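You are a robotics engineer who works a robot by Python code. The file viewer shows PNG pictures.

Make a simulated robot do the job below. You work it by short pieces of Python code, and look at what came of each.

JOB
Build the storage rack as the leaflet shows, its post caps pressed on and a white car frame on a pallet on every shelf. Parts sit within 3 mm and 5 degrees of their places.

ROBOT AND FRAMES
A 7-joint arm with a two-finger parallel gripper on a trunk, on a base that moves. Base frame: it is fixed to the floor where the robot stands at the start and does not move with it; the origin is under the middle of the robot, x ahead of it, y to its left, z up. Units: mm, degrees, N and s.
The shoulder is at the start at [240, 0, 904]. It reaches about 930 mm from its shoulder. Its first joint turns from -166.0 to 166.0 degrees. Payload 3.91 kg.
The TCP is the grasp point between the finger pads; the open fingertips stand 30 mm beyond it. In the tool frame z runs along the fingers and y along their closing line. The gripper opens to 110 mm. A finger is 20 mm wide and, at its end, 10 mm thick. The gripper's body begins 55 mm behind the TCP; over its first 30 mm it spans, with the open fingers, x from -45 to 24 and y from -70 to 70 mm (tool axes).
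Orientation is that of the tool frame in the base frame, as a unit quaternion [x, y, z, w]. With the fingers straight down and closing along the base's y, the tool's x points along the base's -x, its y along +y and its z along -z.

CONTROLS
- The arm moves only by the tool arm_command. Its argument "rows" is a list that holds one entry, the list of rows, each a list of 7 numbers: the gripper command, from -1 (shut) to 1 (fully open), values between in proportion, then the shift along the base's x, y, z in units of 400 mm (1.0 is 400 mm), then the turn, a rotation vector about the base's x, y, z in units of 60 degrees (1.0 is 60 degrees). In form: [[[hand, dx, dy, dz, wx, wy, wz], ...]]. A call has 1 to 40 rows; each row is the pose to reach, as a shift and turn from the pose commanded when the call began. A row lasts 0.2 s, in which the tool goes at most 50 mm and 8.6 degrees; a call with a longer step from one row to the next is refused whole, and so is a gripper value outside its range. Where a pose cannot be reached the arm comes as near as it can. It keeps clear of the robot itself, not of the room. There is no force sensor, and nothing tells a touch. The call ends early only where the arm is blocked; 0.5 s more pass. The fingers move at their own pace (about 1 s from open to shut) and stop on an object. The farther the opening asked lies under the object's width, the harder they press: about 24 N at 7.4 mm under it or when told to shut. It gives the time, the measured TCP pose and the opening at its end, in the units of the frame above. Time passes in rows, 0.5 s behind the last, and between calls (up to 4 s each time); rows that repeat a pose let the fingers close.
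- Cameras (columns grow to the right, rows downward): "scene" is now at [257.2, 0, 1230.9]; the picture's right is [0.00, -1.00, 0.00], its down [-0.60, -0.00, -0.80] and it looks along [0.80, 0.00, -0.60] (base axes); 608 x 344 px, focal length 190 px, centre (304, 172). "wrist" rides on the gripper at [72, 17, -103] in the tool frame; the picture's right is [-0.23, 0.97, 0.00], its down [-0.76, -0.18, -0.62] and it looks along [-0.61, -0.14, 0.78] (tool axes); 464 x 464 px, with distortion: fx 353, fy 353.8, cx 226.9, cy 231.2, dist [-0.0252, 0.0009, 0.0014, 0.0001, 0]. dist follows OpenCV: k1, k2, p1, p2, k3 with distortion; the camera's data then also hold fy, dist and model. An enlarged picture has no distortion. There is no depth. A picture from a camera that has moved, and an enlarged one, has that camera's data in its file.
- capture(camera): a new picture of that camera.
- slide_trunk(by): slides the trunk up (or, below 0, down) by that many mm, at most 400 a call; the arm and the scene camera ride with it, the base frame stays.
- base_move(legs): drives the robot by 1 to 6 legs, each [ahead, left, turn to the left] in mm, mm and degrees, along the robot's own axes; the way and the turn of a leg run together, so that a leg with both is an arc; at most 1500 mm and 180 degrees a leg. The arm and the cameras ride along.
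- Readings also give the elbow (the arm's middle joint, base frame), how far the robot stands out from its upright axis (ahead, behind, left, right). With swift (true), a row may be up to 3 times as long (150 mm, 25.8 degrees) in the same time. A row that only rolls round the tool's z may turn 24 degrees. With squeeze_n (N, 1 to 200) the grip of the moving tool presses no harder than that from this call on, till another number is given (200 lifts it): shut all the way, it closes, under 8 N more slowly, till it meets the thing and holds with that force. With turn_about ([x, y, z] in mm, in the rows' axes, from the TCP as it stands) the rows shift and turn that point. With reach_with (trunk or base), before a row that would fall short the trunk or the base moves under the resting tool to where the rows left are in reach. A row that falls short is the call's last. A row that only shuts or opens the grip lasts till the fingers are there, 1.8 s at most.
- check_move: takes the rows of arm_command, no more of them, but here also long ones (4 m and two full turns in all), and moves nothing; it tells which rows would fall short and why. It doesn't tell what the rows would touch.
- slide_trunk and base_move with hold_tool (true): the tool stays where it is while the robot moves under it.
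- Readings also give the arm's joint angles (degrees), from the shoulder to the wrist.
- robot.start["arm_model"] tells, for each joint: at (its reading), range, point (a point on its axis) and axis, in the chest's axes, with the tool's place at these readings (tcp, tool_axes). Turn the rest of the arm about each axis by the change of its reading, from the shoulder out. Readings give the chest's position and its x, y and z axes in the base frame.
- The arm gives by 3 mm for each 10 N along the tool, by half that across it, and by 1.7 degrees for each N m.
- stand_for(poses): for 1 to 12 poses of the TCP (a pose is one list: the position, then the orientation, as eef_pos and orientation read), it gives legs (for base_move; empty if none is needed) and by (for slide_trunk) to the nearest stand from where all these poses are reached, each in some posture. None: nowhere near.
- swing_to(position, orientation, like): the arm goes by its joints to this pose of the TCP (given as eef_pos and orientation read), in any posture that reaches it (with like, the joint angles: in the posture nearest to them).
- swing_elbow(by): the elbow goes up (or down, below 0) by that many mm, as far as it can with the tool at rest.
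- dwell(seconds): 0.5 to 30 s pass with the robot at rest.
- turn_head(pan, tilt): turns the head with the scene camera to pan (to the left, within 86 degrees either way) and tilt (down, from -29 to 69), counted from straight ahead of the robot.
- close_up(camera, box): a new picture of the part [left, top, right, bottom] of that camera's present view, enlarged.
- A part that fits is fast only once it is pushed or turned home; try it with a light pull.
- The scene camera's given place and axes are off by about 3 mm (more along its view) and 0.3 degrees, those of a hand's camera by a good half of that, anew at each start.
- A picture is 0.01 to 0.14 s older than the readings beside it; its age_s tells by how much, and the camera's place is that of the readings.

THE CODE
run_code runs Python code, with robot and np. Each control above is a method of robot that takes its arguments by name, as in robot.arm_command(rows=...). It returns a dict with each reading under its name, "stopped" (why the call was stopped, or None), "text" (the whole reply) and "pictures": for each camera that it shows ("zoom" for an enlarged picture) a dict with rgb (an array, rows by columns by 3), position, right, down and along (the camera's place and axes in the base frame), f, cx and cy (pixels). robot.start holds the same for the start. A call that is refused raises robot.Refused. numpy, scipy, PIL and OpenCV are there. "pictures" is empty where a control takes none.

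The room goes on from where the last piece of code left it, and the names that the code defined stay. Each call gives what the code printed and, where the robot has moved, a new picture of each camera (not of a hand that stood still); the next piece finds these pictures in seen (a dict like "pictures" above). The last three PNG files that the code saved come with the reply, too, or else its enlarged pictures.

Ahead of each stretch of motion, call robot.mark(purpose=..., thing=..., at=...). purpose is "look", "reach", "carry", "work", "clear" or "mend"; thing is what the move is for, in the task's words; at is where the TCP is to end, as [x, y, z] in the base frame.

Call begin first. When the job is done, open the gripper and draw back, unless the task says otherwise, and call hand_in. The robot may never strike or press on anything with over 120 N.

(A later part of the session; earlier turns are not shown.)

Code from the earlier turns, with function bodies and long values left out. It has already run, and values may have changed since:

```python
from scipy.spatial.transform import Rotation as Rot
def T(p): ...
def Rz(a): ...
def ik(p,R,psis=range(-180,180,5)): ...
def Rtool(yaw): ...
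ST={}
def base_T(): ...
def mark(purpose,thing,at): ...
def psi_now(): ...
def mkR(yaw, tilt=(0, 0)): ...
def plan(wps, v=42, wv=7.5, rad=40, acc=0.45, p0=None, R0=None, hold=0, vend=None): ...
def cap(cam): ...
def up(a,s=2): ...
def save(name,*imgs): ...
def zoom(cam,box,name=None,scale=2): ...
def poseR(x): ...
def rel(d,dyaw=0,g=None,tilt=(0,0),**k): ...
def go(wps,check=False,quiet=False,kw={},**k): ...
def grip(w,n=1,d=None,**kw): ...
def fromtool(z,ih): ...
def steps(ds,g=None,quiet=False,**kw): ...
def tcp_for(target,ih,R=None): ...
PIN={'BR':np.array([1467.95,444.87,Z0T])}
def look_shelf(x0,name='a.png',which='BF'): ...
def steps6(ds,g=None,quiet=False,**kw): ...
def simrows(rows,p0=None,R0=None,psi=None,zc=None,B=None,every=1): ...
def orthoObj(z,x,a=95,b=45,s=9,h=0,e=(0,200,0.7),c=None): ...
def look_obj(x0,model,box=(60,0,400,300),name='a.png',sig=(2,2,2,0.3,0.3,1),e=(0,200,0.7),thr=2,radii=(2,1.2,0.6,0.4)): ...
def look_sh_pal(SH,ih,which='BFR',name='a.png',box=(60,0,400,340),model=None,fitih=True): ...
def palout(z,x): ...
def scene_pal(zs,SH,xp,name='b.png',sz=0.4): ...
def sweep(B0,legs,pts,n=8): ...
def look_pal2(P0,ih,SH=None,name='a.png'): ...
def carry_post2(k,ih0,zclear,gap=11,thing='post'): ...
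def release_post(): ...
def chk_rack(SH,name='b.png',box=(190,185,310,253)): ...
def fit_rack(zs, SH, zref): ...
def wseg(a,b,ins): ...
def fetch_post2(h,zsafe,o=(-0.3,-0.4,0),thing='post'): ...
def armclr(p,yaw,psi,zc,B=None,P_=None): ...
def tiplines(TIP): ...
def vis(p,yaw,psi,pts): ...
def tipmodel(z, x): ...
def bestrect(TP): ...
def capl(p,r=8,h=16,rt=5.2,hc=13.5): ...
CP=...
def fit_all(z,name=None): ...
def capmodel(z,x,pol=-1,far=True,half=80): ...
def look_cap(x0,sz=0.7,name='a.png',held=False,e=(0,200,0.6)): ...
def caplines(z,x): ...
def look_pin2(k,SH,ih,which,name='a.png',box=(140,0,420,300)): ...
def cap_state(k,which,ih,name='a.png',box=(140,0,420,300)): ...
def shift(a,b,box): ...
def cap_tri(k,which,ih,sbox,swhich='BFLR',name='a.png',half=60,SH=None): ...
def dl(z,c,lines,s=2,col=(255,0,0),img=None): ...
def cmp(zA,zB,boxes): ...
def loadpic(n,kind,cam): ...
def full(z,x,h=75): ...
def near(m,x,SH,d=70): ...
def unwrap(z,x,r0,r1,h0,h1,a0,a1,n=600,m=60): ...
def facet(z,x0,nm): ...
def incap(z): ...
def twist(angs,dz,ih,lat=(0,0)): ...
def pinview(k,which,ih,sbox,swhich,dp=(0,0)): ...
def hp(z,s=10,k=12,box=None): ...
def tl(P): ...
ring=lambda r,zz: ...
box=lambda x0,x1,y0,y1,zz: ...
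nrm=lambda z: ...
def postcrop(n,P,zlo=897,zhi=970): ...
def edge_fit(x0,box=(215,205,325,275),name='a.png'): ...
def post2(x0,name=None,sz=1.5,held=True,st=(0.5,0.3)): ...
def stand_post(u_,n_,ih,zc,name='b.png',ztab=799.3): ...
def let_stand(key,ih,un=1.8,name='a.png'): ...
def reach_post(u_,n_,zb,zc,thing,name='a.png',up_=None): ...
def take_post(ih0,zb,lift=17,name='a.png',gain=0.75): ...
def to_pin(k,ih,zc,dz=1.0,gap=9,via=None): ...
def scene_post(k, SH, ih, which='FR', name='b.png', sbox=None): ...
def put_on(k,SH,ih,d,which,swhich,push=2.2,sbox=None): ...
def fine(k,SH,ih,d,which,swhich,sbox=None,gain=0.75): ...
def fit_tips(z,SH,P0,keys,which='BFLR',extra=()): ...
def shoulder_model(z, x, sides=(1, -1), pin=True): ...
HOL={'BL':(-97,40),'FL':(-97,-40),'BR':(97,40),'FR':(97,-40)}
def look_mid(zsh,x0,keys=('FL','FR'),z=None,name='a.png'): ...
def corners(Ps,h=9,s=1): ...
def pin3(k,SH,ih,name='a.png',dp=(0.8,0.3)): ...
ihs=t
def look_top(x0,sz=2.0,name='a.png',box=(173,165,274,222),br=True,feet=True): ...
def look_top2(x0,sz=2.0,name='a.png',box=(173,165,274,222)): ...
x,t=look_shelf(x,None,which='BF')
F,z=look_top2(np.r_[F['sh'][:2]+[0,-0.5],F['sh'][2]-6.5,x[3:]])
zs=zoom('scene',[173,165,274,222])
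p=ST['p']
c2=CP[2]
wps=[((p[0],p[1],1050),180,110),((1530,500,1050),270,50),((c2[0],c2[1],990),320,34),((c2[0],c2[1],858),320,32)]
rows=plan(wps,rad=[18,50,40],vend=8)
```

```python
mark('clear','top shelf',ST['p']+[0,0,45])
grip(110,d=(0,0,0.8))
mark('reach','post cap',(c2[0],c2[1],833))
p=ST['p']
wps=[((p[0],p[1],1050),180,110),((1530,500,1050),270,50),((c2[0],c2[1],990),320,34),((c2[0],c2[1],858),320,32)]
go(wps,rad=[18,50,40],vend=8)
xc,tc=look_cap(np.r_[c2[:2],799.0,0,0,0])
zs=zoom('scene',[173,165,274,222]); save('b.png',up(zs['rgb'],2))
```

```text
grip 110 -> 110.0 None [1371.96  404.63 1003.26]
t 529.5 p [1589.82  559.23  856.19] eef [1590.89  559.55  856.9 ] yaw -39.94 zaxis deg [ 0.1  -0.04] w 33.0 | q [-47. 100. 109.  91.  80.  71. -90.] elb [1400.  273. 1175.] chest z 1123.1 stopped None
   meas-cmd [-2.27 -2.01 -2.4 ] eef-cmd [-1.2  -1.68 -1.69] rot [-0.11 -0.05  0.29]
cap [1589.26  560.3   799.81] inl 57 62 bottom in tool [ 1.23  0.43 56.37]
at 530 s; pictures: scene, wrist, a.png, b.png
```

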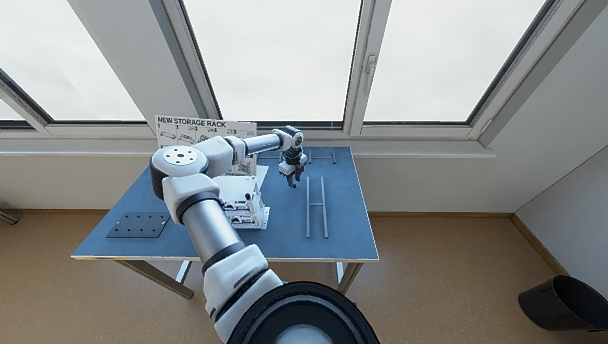

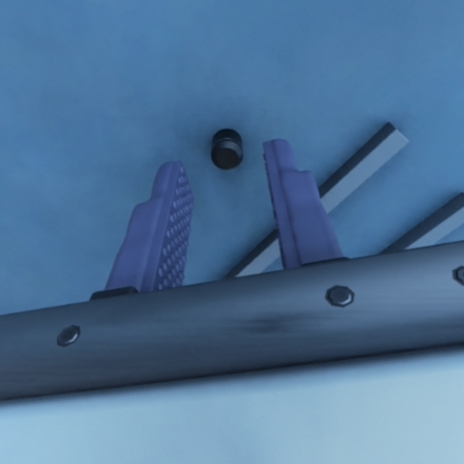

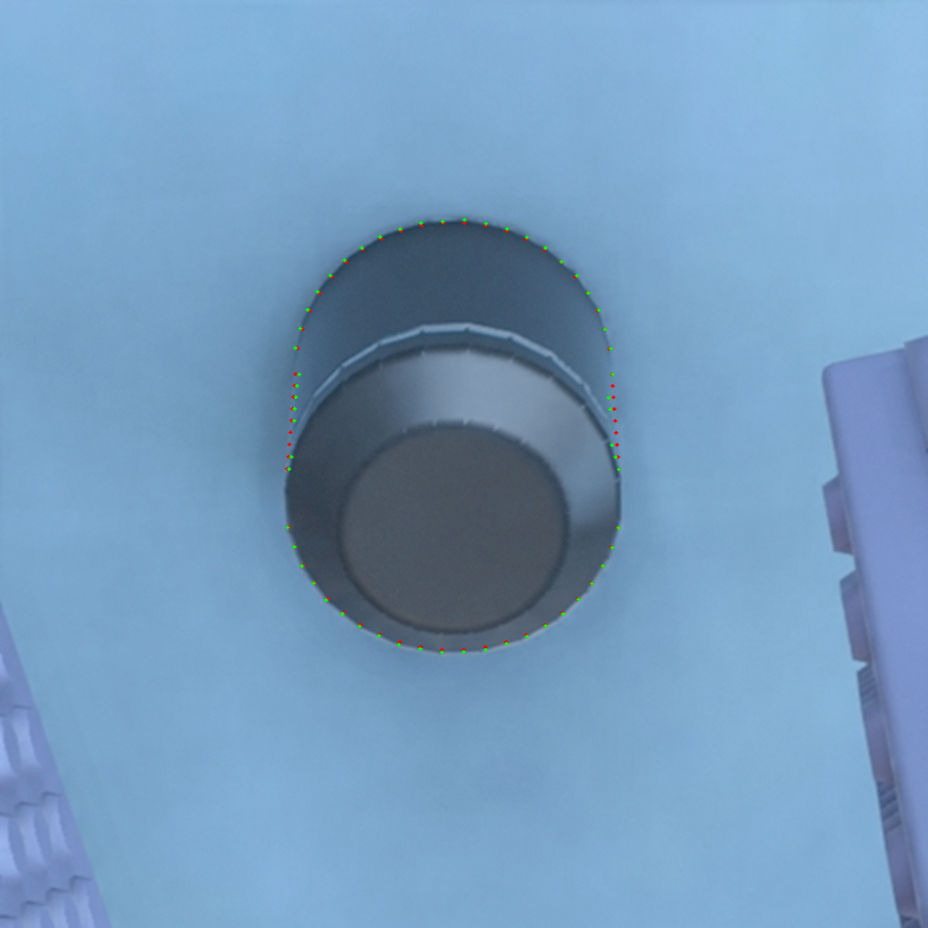

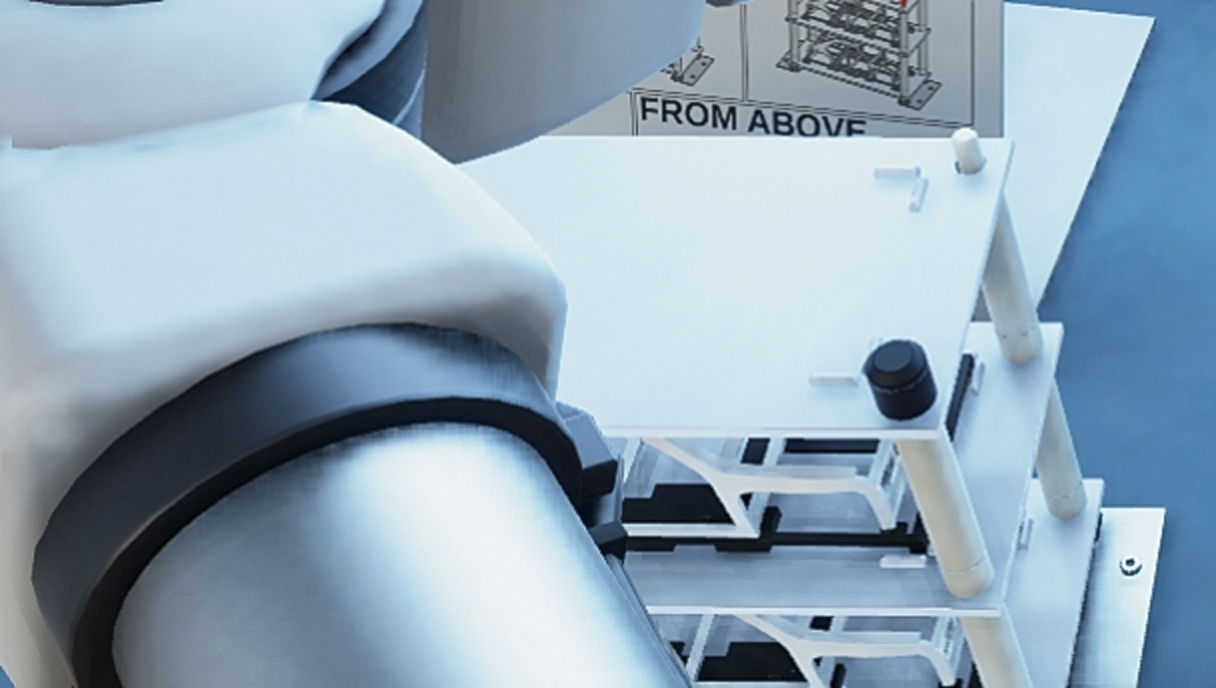

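```python
d=ST['R']@(tc[0]-[0,0,34.3]); d[:2]*=0.8; print(d)
go([rel(d,g=26)],vend=5,v=25)
xc,tc=look_cap(np.r_[ST['p']+ST['R']@[0.3,0,34.3],0,0,0],name=None)
dd=ST['R']@(tc[0]-[0,0,34.1]); print(dd)
assert abs(tc[0][1])<2.0 and abs(tc[0][2]-34.1)<2
grip(0)
xc,ihc2=look_cap(np.r_[ST['p']+ST['R']@[tc[0][0],0,tc[0][2]],0,0,0],held=True)
```

```text
[ -0.5    0.88 -22.08]
t 530.6 p [1589.51  560.57  835.39] eef [1589.44  561.12  835.8 ] yaw -39.99 zaxis deg [ 0.16 -0.01] w 26.2 | q [-46.  98. 110.  90.  81.  70. -90.] elb [1400.  276. 1159.] chest z 1120.4 stopped None
   meas-cmd [-2.08 -1.55 -1.13] eef-cmd [-2.16 -1.   -0.72] rot [-0.07 -0.1   0.24]
cap [1589.48  561.28  800.75] inl 54 62 bottom in tool [ 0.56  0.46 34.64]
[-0.13  0.72 -0.54]
grip 0 -> 13.8 None [1589.6   560.61  835.  ]
cap [1589.36  561.03  800.72] inl 31 38 bottom in tool [ 0.53  0.11 34.28]
at 532 s; pictures: scene, wrist, a.png
```

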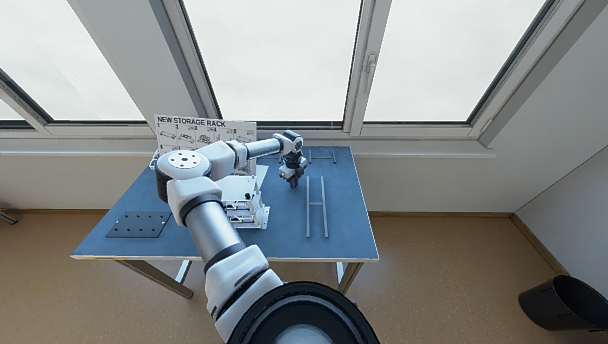

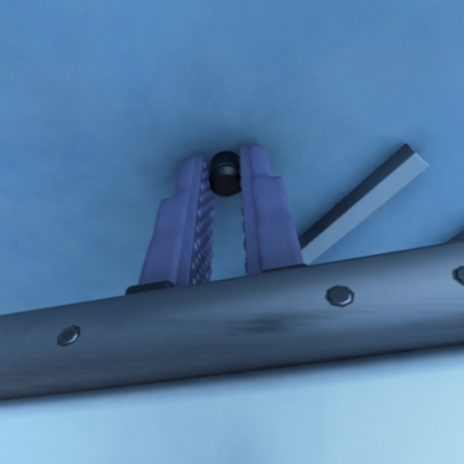

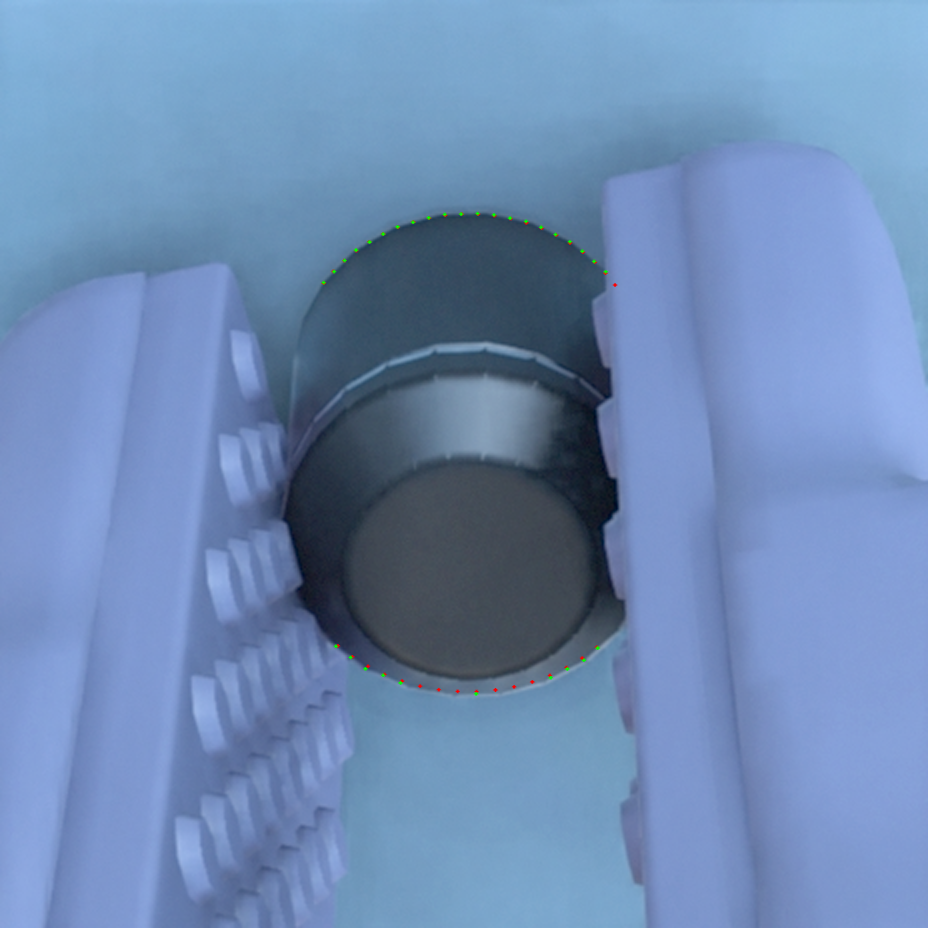

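```python
PIN1=dict(PIN)
SH2=np.array([1370.5,404.85,975.5,0.05,0,0.12])
for k in HOL: PIN[k]=SH2[:3]+poseR(SH2)@[*HOL[k],0]
print(PIN)
tg=tcp_for(PIN['BR']+[1.2,0.8,1.5+19],ihc2,mkR(320)); mark('carry','post cap',tg-[0,0,19]); p=ST['p']
go([((p[0],p[1],1052),320,0),((tg[0],tg[1],1052),320,0),(tg,320,0)],rad=[70,12],vend=6,check=True)
d3,F=pinview('BR','BR',ihc2,[178,168,275,228],'FR')
```

```text
{'BR': array([1467.42,  445.05,  975.54]), 'BL': array([1273.42,  444.65,  975.53]), 'FL': array([1273.58,  364.65,  975.46]), 'FR': array([1467.58,  365.05,  975.47])}
t 534.7 p [1468.13  446.48 1031.21] eef [1468.65  446.49 1031.6 ] yaw -39.98 zaxis deg [ 0.15 -0.03] w 13.8 | q [-76. 107.  85. 107.  72.  89. -81.] elb [1314.  122. 1227.] chest z 1121.3 stopped None
   meas-cmd [-2.81 -0.46 -0.63] eef-cmd [-2.29 -0.45 -0.23] rot [-0.1  -0.26  0.26]
tri need [ -1.75  -0.84 -18.34] ['38/38', '32/36', '126/152', '20/23']
at 535 s; pictures: scene, wrist, a.png, b.png
```

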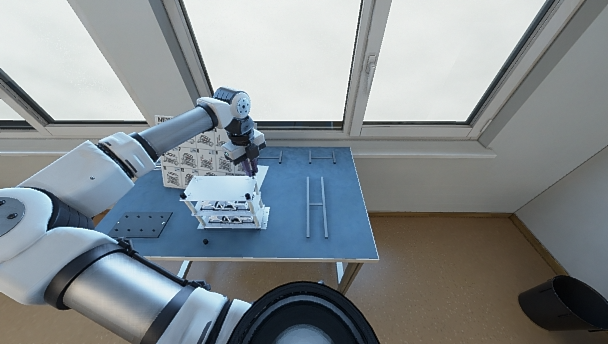

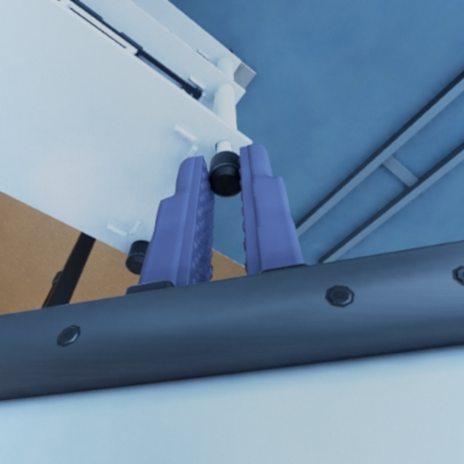

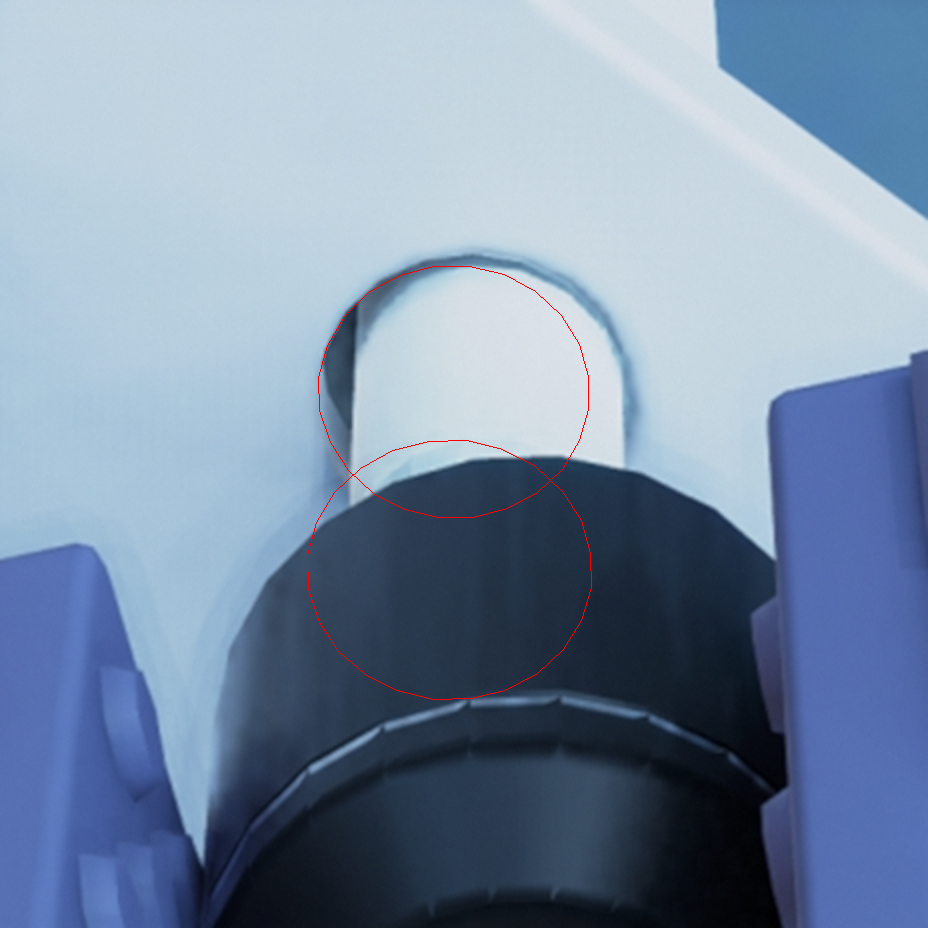

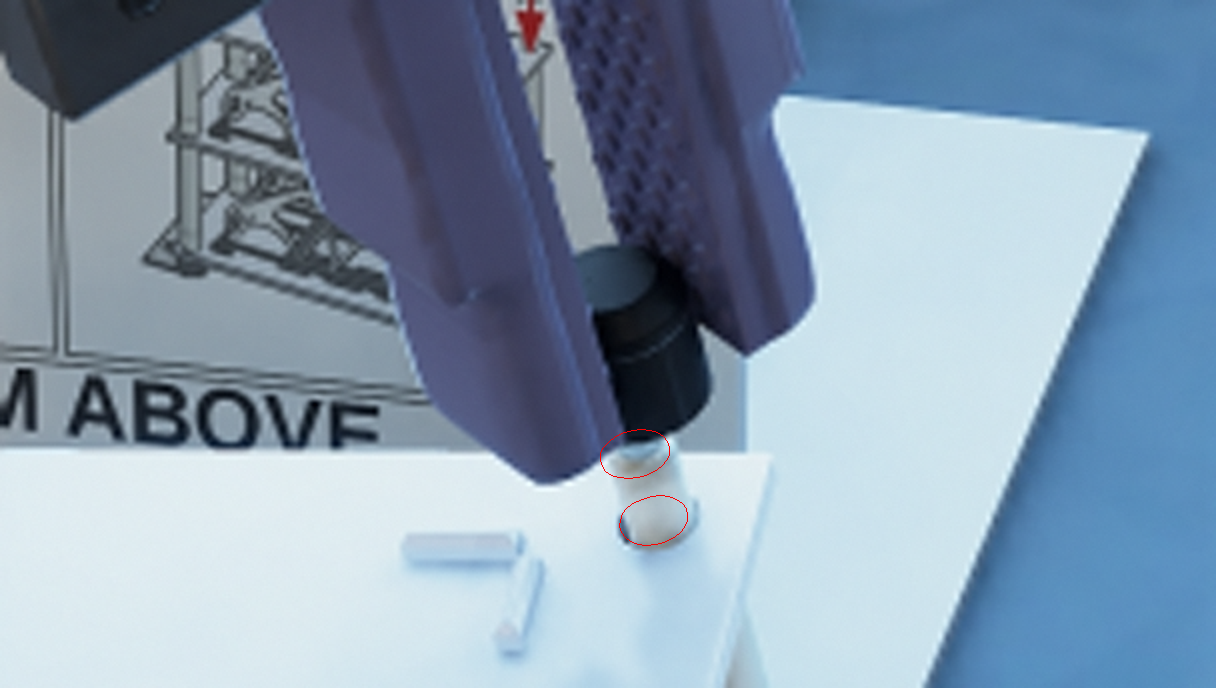

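```python
PIN['BR']=PIN['BR']+[0.85,0.3,0]
steps([np.array([-0.65,-0.4,-5.6])*f for f in (0.55,1)],quiet=True)
d3,F=pinview('BR','BR',ihc2,[178,168,275,228],'FR')
```

```text
tri need [ -0.54  -0.44 -12.49] ['37/37', '24/29', '125/139', '22/24']
at 535 s; pictures: scene, wrist, a.png, b.png
```

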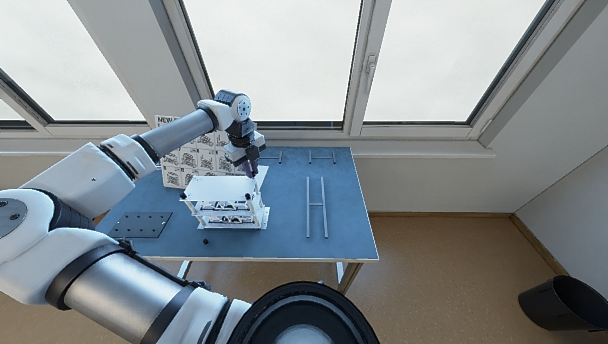

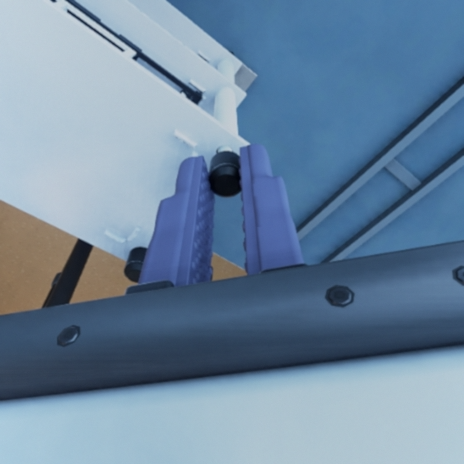

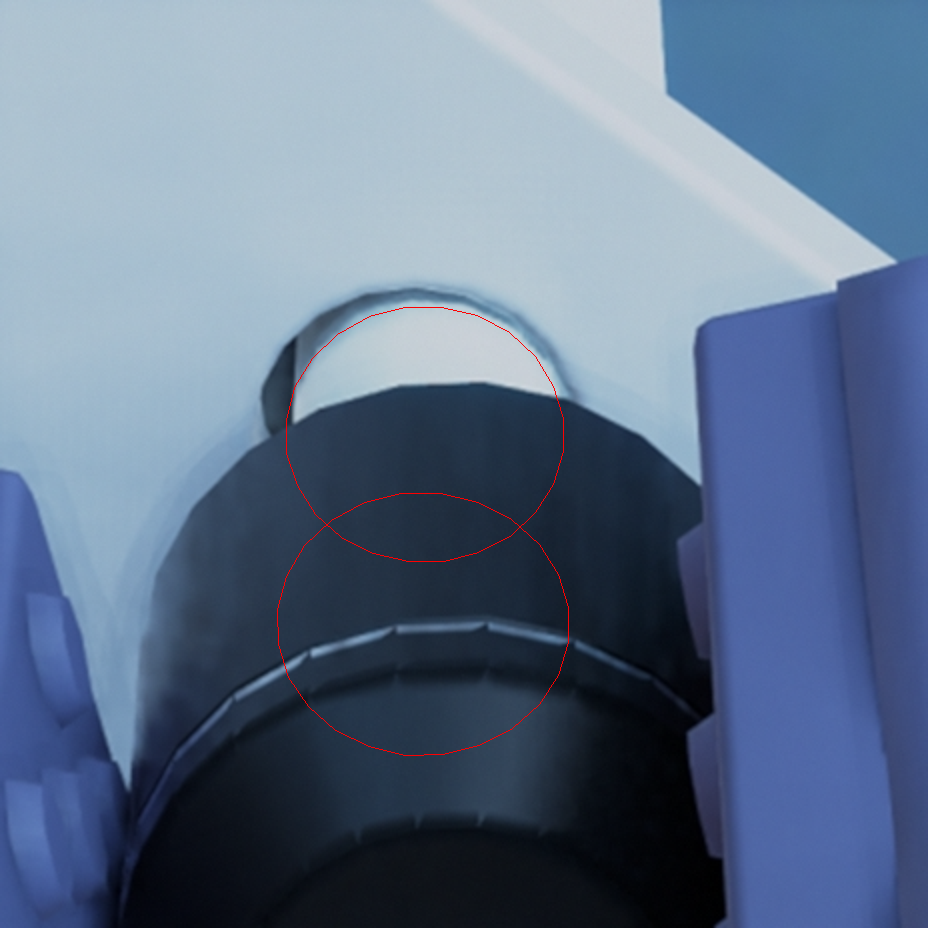

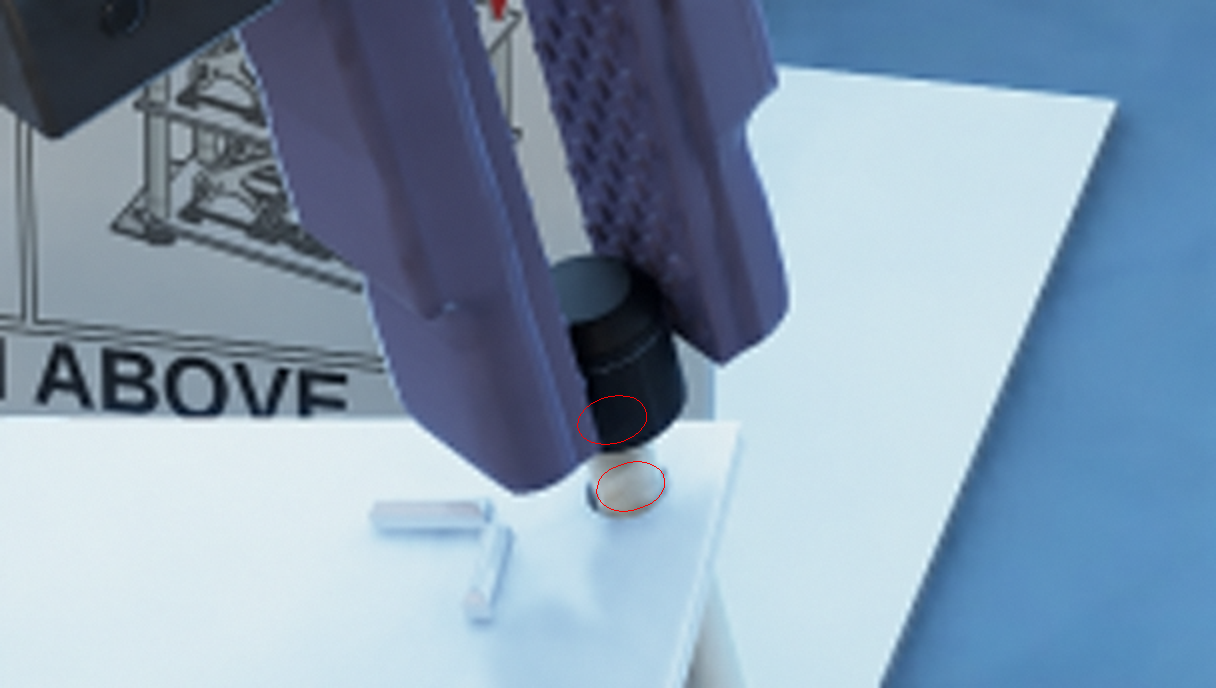

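```python
mark('work','post cap',ST['p']-[0,0,12.5]); z0=ST['p'][2]
steps([(-0.45,-0.35,-v) for v in (2.5,5.5,9,12.5,15.5,18,20,20)])
print('moved',z0-ST['p'][2])
d3,F=pinview('BR','BR',ihc2,[178,168,275,228],'FR')
xc,t=look_cap(np.r_[ST['p']+ST['R']@ihc2[0],0,0,0],held=True,name=None)
```

```text
t 537.1 p [1469.    444.49 1013.41] eef [1466.74  444.46 1013.5 ] yaw -39.89 zaxis deg [0.15 0.45] w 13.8 | q [-76. 106.  87. 109.  74.  88. -81.] elb [1311.  123. 1220.] chest z 1122.4 stopped None
   meas-cmd [-0.84 -1.7   7.17] eef-cmd [-3.1  -1.73  7.27] rot [ 0.38 -0.26  0.35]
moved 11.546767305281264
tri need [ 0.1   0.34 -0.41] ['38/38', '30/37', '128/135', '20/20']
cap [1468.58  445.4   979.86] inl 38 38 bottom in tool [ 0.81  0.16 33.55]
at 537 s; pictures: scene, wrist, a.png, b.png
```

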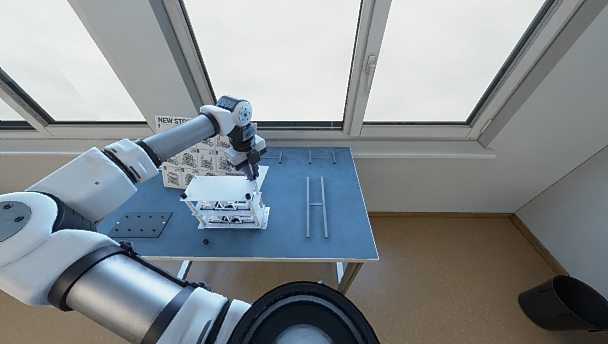

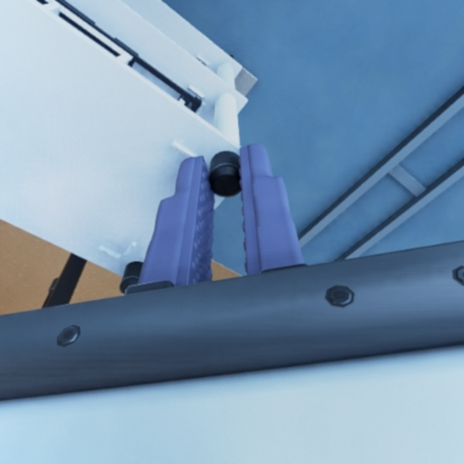

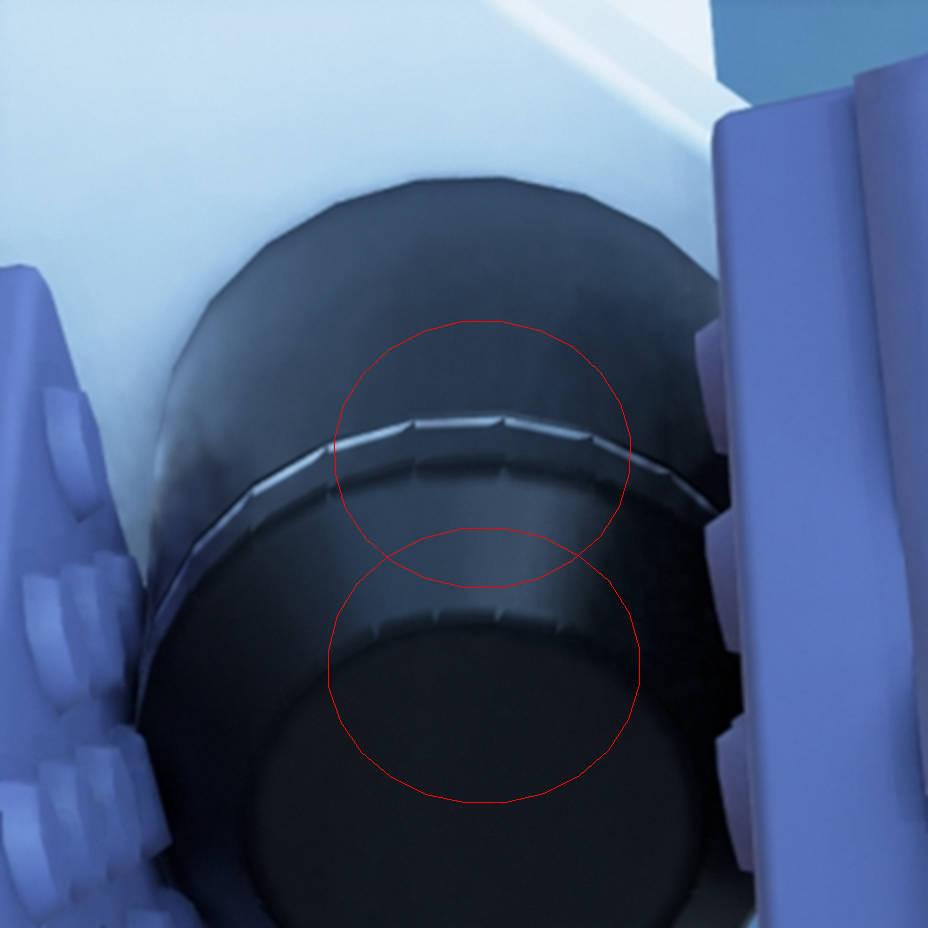

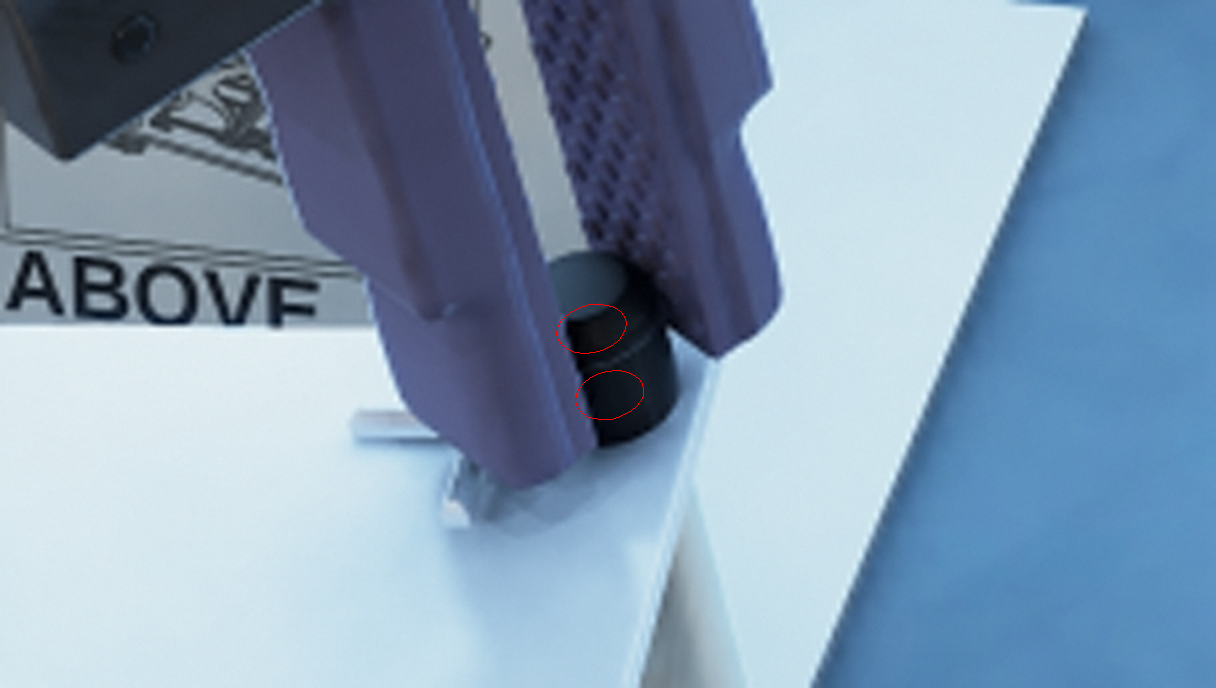

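```python
zA=zoom('wrist',[180,125,270,215]); sA=zoom('scene',[236,166,272,196]); zA0=ST['p'][2]
steps([(0,0,v) for v in (3.5,7,10,12)])
print('rose',ST['p'][2]-zA0)
zB=zoom('wrist',[180,125,270,215]); sB=zoom('scene',[236,166,272,196])
d3,F=cap_tri('BR','BR',ihc2,[178,168,275,228],'FR',name=None)
save('a.png',zA['rgb'],zB['rgb']); save('b.png',up(sA['rgb'],1.5),up(sB['rgb'],1.5))
```

```text
t 538.2 p [1468.21  445.29 1015.65] eef [1469.09  445.23 1016.  ] yaw -39.98 zaxis deg [ 0.23 -0.01] w 13.8 | q [-76. 106.  87. 108.  74.  88. -81.] elb [1309.  119. 1224.] chest z 1121.2 stopped None
   meas-cmd [-1.63 -0.9  -2.58] eef-cmd [-0.75 -0.96 -2.23] rot [-0.09 -0.33  0.27]
rose 2.2417755283636325
tri need [ 0.17 -0.17 -1.24] ['38/38', '24/34', '130/141', '15/20']
at 538 s; pictures: scene, wrist, a.png, b.png
```

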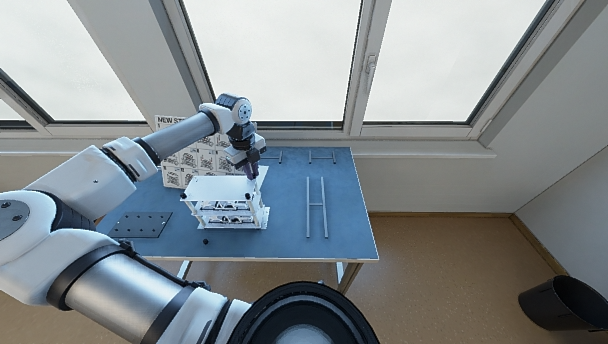

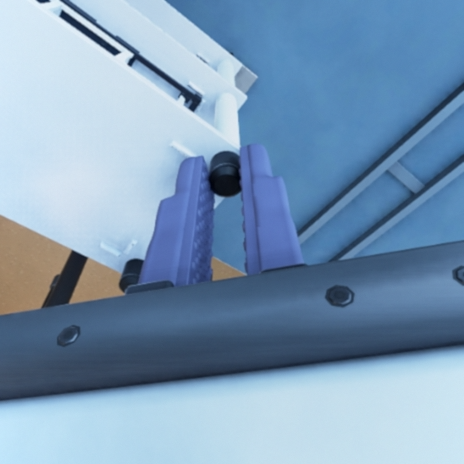

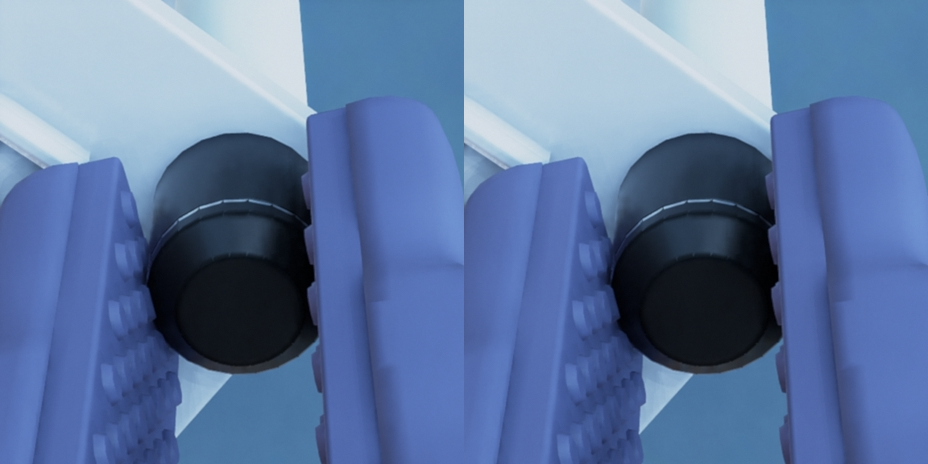

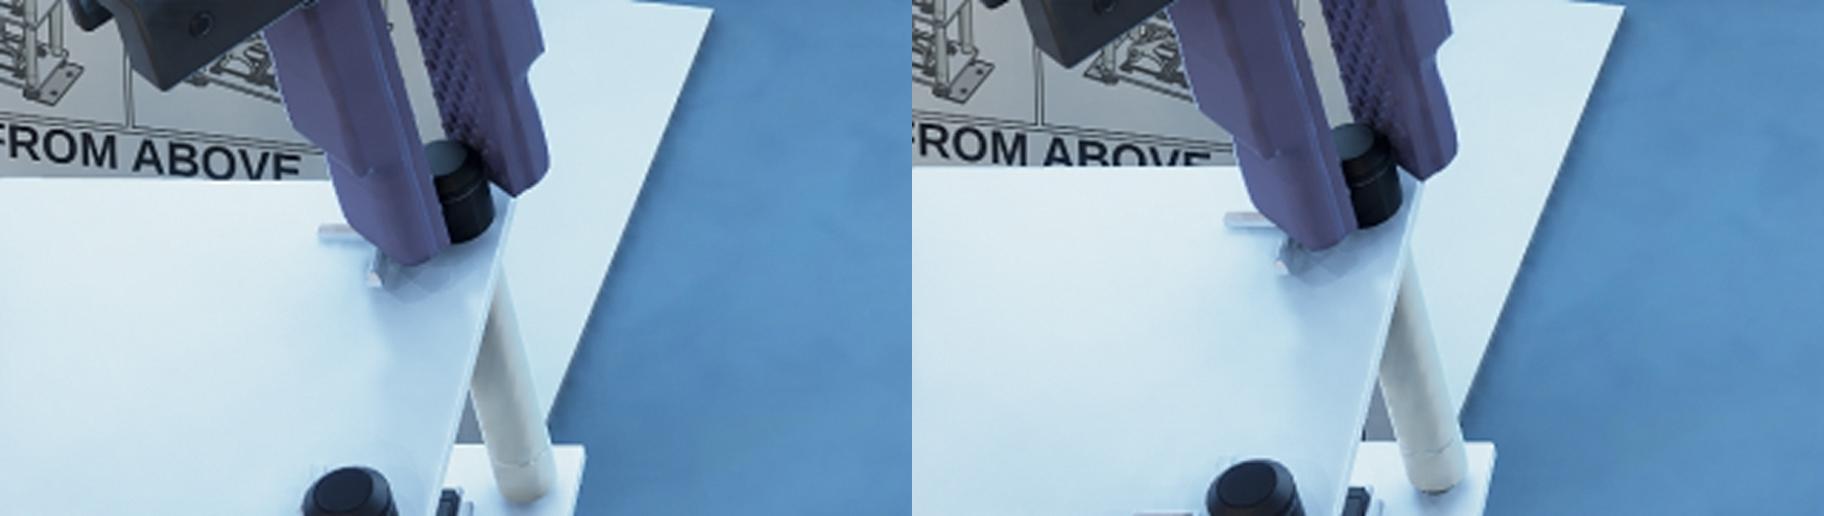

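```python
steps([(0,0,-v) for v in (2.6,5.0)])
d3,F=cap_tri('BR','BR',ihc2,[178,168,275,228],'FR',name=None)
def handpts(w=30):
    P=[]
    for x in (-10,10):
        for y in (w/2,w/2+10,-w/2,-w/2-10): P.append((x,y,30))
        for y in (w/2+20,-w/2-20): P+= [(x,y,0),(x,y,-30),(x,y,-55)]
    for z_ in (-55,-70,-85,-100,-115,-130):
        for x in (-24,24):
            for y in np.linspace(-70,70,8): P.append((x,y,z_))
    for z_ in (-70,-85,-100,-112):
        for y in (-22,0,22): P.append((-45,y,z_))
    for z_ in np.arange(-110,-260,-10):
        r_=45 if z_>-190 else 58
        for a in np.radians(np.arange(0,360,15)): P.append((r_*np.cos(a),r_*np.sin(a),z_))
    for dx in (-22,28):
        for dy in (-22,22):
            for dz in (-25,15): P.append((72+dx,17+dy,-103+dz))
    return np.array(P,float)
def boxclr(P,lo,hi): 
    d=np.maximum(np.maximum(np.array(lo)-P,P-np.array(hi)),0); return np.linalg.norm(d,axis=1).min()
def rackclr(p,R,w=30):
    P=p+handpts(w)@R.T
    return min(boxclr(P,(1263,354.5,800),(1478,455.5,992)),boxclr(P,(1238,354,800),(1503,456,816)))
def leanR(yaw,lean):   # lean about the closing line, top of the hand toward the camera side
    return Rtool(yaw)@Rot.from_rotvec(np.radians([0,-lean,0])).as_matrix()
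def qat(p,R,psi=None):
    B=base_T(); Rb=Rz(B[2]); c=np.array([B[0],B[1],ST['r']['chest position'][2]])+Rb@[140,0,0]
    o=[x for x in ik(Rb.T@(np.array(p,float)-c),Rb.T@R,[psi_now() if psi is None else psi]) if x[1][4]>0 and x[1][5]>0 and x[1][1]>0]
    return (o[0][1].round().astype(int).tolist(),(c+Rb@o[0][3]).round().tolist()) if o else None
c3=np.r_[CP[3][:2],800.0]
print(psi_now(), leanR(70,10)[:,2])
for yaw in (50,60,70,80,90,100,110,120):
    for lean in (0,6,10,14):
        R=leanR(yaw,lean); p=c3+[0,0,8]-R@[0,0,26.5]
        print(yaw,lean,round(rackclr(p,R)),qat(p,R))
```

```text
t 539.0 p [1468.19  444.01 1012.67] eef [1467.93  444.26 1013.  ] yaw -39.95 zaxis deg [0.22 0.06] w 13.8 | q [-76. 106.  87. 109.  74.  88. -81.] elb [1310.  118. 1221.] chest z 1121.3 stopped None
   meas-cmd [-1.65 -2.18 -0.57] eef-cmd [-1.91 -1.93 -0.23] rot [-0.01 -0.33  0.29]
tri need [-0.05  0.33 -0.6 ] ['38/38', '27/34', '130/137', '20/20']
78.78779389992422 [ 0.06  0.16 -0.98]
50 0 0 ([-102, 93, 105, 112, 92, 75, -149], [1280.0, -43.0, 1134.0])
50 6 5 ([-105, 93, 105, 112, 89, 70, -144], [1283.0, -62.0, 1133.0])
50 10 9 ([-107, 93, 105, 112, 86, 67, -141], [1286.0, -74.0, 1132.0])
50 14 14 ([-109, 93, 105, 112, 83, 64, -138], [1288.0, -85.0, 1130.0])
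60 0 0 ([-102, 93, 105, 112, 92, 75, -159], [1280.0, -43.0, 1134.0])
60 6 8 ([-106, 93, 105, 113, 90, 69, -155], [1284.0, -64.0, 1133.0])
60 10 14 ([-108, 93, 105, 113, 88, 66, -153], [1287.0, -78.0, 1132.0])
60 14 20 ([-110, 93, 106, 114, 86, 62, -150], [1290.0, -90.0, 1131.0])
70 0 0 ([-102, 93, 105, 112, 92, 75, -169], [1280.0, -43.0, 1134.0])
70 6 9 ([-106, 93, 105, 114, 91, 69, -166], [1284.0, -66.0, 1134.0])
70 10 15 ([-108, 93, 105, 115, 91, 65, -164], [1287.0, -81.0, 1133.0])
70 14 22 ([-111, 93, 106, 116, 90, 61, -162], [1291.0, -95.0, 1131.0])
80 0 1 None
80 6 11 None
80 10 18 None
80 14 25 None
90 0 4 ([-102, 93, 105, 112, 92, 75, 171], [1280.0, -43.0, 1134.0])
90 6 14 ([-106, 94, 105, 115, 94, 69, 172], [1284.0, -67.0, 1134.0])
90 10 21 None
90 14 29 None
100 0 1 ([-102, 93, 105, 112, 92, 75, 161], [1280.0, -43.0, 1134.0])
100 6 11 ([-106, 94, 105, 116, 96, 69, 161], [1284.0, -66.0, 1134.0])
100 10 18 ([-109, 94, 106, 118, 98, 65, 160], [1288.0, -82.0, 1134.0])
100 14 25 ([-111, 93, 106, 120, 100, 61, 160], [1292.0, -97.0, 1133.0])
110 0 0 ([-102, 93, 105, 112, 92, 75, 151], [1280.0, -43.0, 1134.0])
110 6 9 ([-106, 94, 105, 117, 97, 70, 150], [1284.0, -65.0, 1135.0])
110 10 15 ([-108, 94, 106, 119, 100, 66, 148], [1287.0, -79.0, 1134.0])
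110 14 22 ([-111, 93, 106, 121, 103, 62, 147], [1291.0, -93.0, 1133.0])
120 0 0 ([-102, 93, 105, 112, 92, 75, 141], [1280.0, -43.0, 1134.0])
120 6 1 ([-106, 94, 105, 117, 98, 70, 139], [1283.0, -63.0, 1135.0])
120 10 6 ([-108, 94, 106, 120, 102, 67, 137], [1286.0, -76.0, 1135.0])
120 14 11 ([-110, 94, 106, 122, 106, 64, 135], [1289.0, -88.0, 1134.0])
at 539 s; pictures: scene, wrist, 2333_zoom.png, 2334_zoom.png, 2336_zoom.png
```

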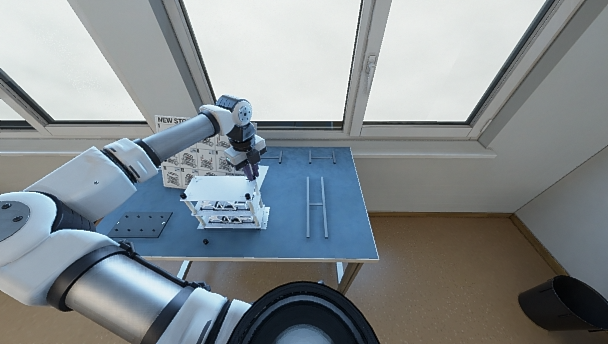

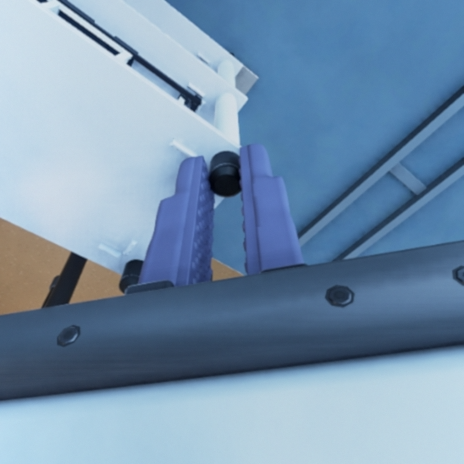

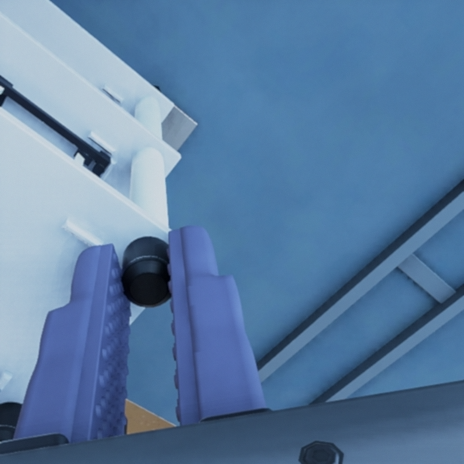

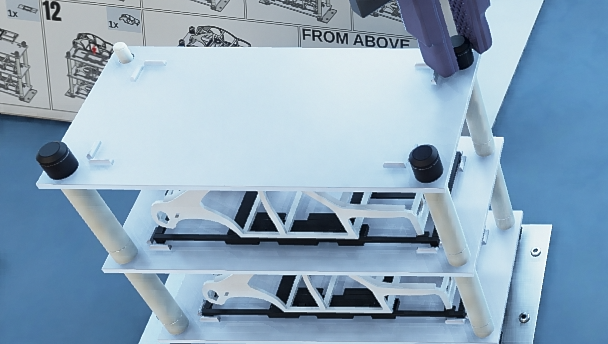

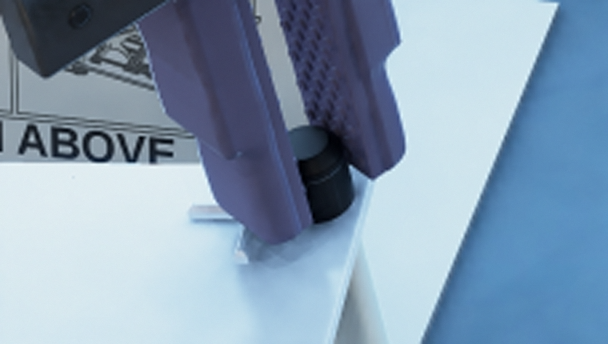

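```python
R3=leanR(63,11); pg=c3+[0,0,8]-R3@[0,0,26.5]; ax=R3[:,2]
hov=pg-ax*26; top=pg-ax*((1052-pg[2])/-ax[2])
p=ST['p']
wps3=[((p[0],p[1],1052),320,30),(top,R3,32),(hov,R3,32)]
rows=plan(wps3,rad=[20,40],vend=8); print(len(rows),pg,top)
for i,r in enumerate(rows):
    r=np.array(r); pp=ST['p']+T(r[1:4]*400); R=Rot.from_rotvec(T(np.radians(r[4:7]*60))).as_matrix()@ST['R']
    print(i,pp.round(),round(rackclr(pp,R,32)),qat(pp,R))
print(robot.check_move(rows=[rows])['text'])
```

```text
23 [1294.78  301.13  834.01] [1275.54  263.37 1052.  ]
0 [1468.  444. 1022.] 0 ([-76, 106, 86, 108, 73, 88, -81], [1309.0, 119.0, 1225.0])
1 [1466.  442. 1048.] 26 ([-77, 108, 84, 107, 71, 91, -82], [1312.0, 115.0, 1237.0])
2 [1453.  429. 1052.] 30 ([-80, 108, 83, 108, 69, 90, -87], [1307.0, 96.0, 1240.0])
3 [1439.  417. 1052.] 29 ([-83, 109, 82, 109, 69, 89, -92], [1303.0, 77.0, 1240.0])
4 [1425.  404. 1052.] 29 ([-86, 109, 82, 110, 68, 89, -97], [1300.0, 58.0, 1240.0])
5 [1412.  391. 1052.] 29 ([-90, 109, 82, 111, 67, 88, -102], [1298.0, 39.0, 1240.0])
6 [1398.  378. 1052.] 28 ([-93, 109, 82, 112, 67, 87, -107], [1296.0, 20.0, 1241.0])
7 [1385.  366. 1052.] 29 ([-96, 109, 81, 112, 66, 86, -111], [1296.0, 1.0, 1241.0])
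8 [1371.  353. 1052.] 30 ([-99, 109, 81, 113, 66, 86, -116], [1297.0, -17.0, 1241.0])
9 [1357.  340. 1052.] 30 ([-102, 109, 81, 113, 65, 85, -120], [1299.0, -35.0, 1241.0])
10 [1344.  327. 1052.] 31 ([-105, 108, 81, 114, 65, 84, -125], [1302.0, -53.0, 1241.0])
11 [1330.  315. 1052.] 34 ([-108, 108, 81, 114, 65, 83, -129], [1305.0, -69.0, 1240.0])
12 [1317.  302. 1052.] 40 ([-111, 108, 81, 114, 64, 83, -134], [1309.0, -85.0, 1240.0])
13 [1303.  289. 1052.] 49 ([-113, 108, 81, 113, 64, 82, -138], [1314.0, -100.0, 1240.0])
14 [1289.  276. 1052.] 60 ([-116, 108, 82, 113, 64, 82, -143], [1318.0, -114.0, 1240.0])
15 [1278.  268. 1033.] 62 ([-117, 107, 84, 114, 66, 79, -148], [1319.0, -124.0, 1231.0])
16 [1281.  274.  992.] 55 ([-116, 104, 88, 115, 71, 76, -150], [1312.0, -119.0, 1212.0])
17 [1284.  281.  953.] 47 ([-114, 102, 92, 116, 75, 73, -151], [1304.0, -112.0, 1193.0])
18 [1287.  286.  919.] 31 ([-113, 99, 96, 116, 79, 71, -153], [1299.0, -105.0, 1177.0])
19 [1290.  291.  893.] 26 ([-112, 98, 99, 116, 82, 69, -154], [1295.0, -98.0, 1163.0])
20 [1291.  294.  874.] 23 ([-111, 96, 101, 115, 84, 67, -154], [1292.0, -93.0, 1154.0])
21 [1292.  296.  863.] 21 ([-110, 95, 102, 115, 85, 67, -155], [1291.0, -90.0, 1148.0])
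22 [1293.  297.  860.] 20 ([-110, 95, 103, 115, 86, 66, -155], [1290.0, -89.0, 1146.0])
every row is in reach
at 539 s; pictures: scene, wrist
```

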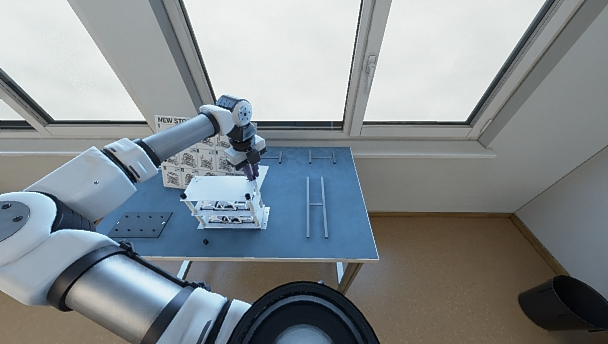

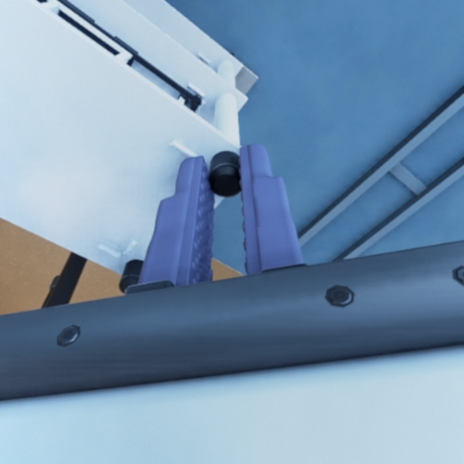

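```python
mark('clear','post cap',ST['p']+[0,0,40])
grip(30)
mark('reach','post cap',pg); p=ST['p']
go([((p[0],p[1],1052),320,30),(top,R3,32),(pg-ax*40,R3,32)],rad=[20,40],vend=8)
xc,tc=look_cap(np.r_[c3,0,0,0])
zs=zoom('scene',[150,150,290,260]); save('b.png',up(zs['rgb'],2))
```

```text
grip 30 -> 29.6 None [1469.28  445.22 1011.04]
t 544.7 p [1291.29  293.19  873.76] eef [1290.47  293.69  873.9 ] yaw 62.85 zaxis deg [5.26 9.3 ] w 32.0 | q [-110.  100.  104.  115.   81.   64. -153.] elb [1297.  -90. 1177.] chest z 1121.5 stopped None
   meas-cmd [-0.58 -2.1  -1.71] eef-cmd [-1.4  -1.6  -1.58] rot [-0.16 -0.24  0.15]
cap [1296.84  306.02  799.96] inl 50 62 bottom in tool [ 0.04  1.48 75.1 ]
at 545 s; pictures: scene, wrist, a.png, b.png
```

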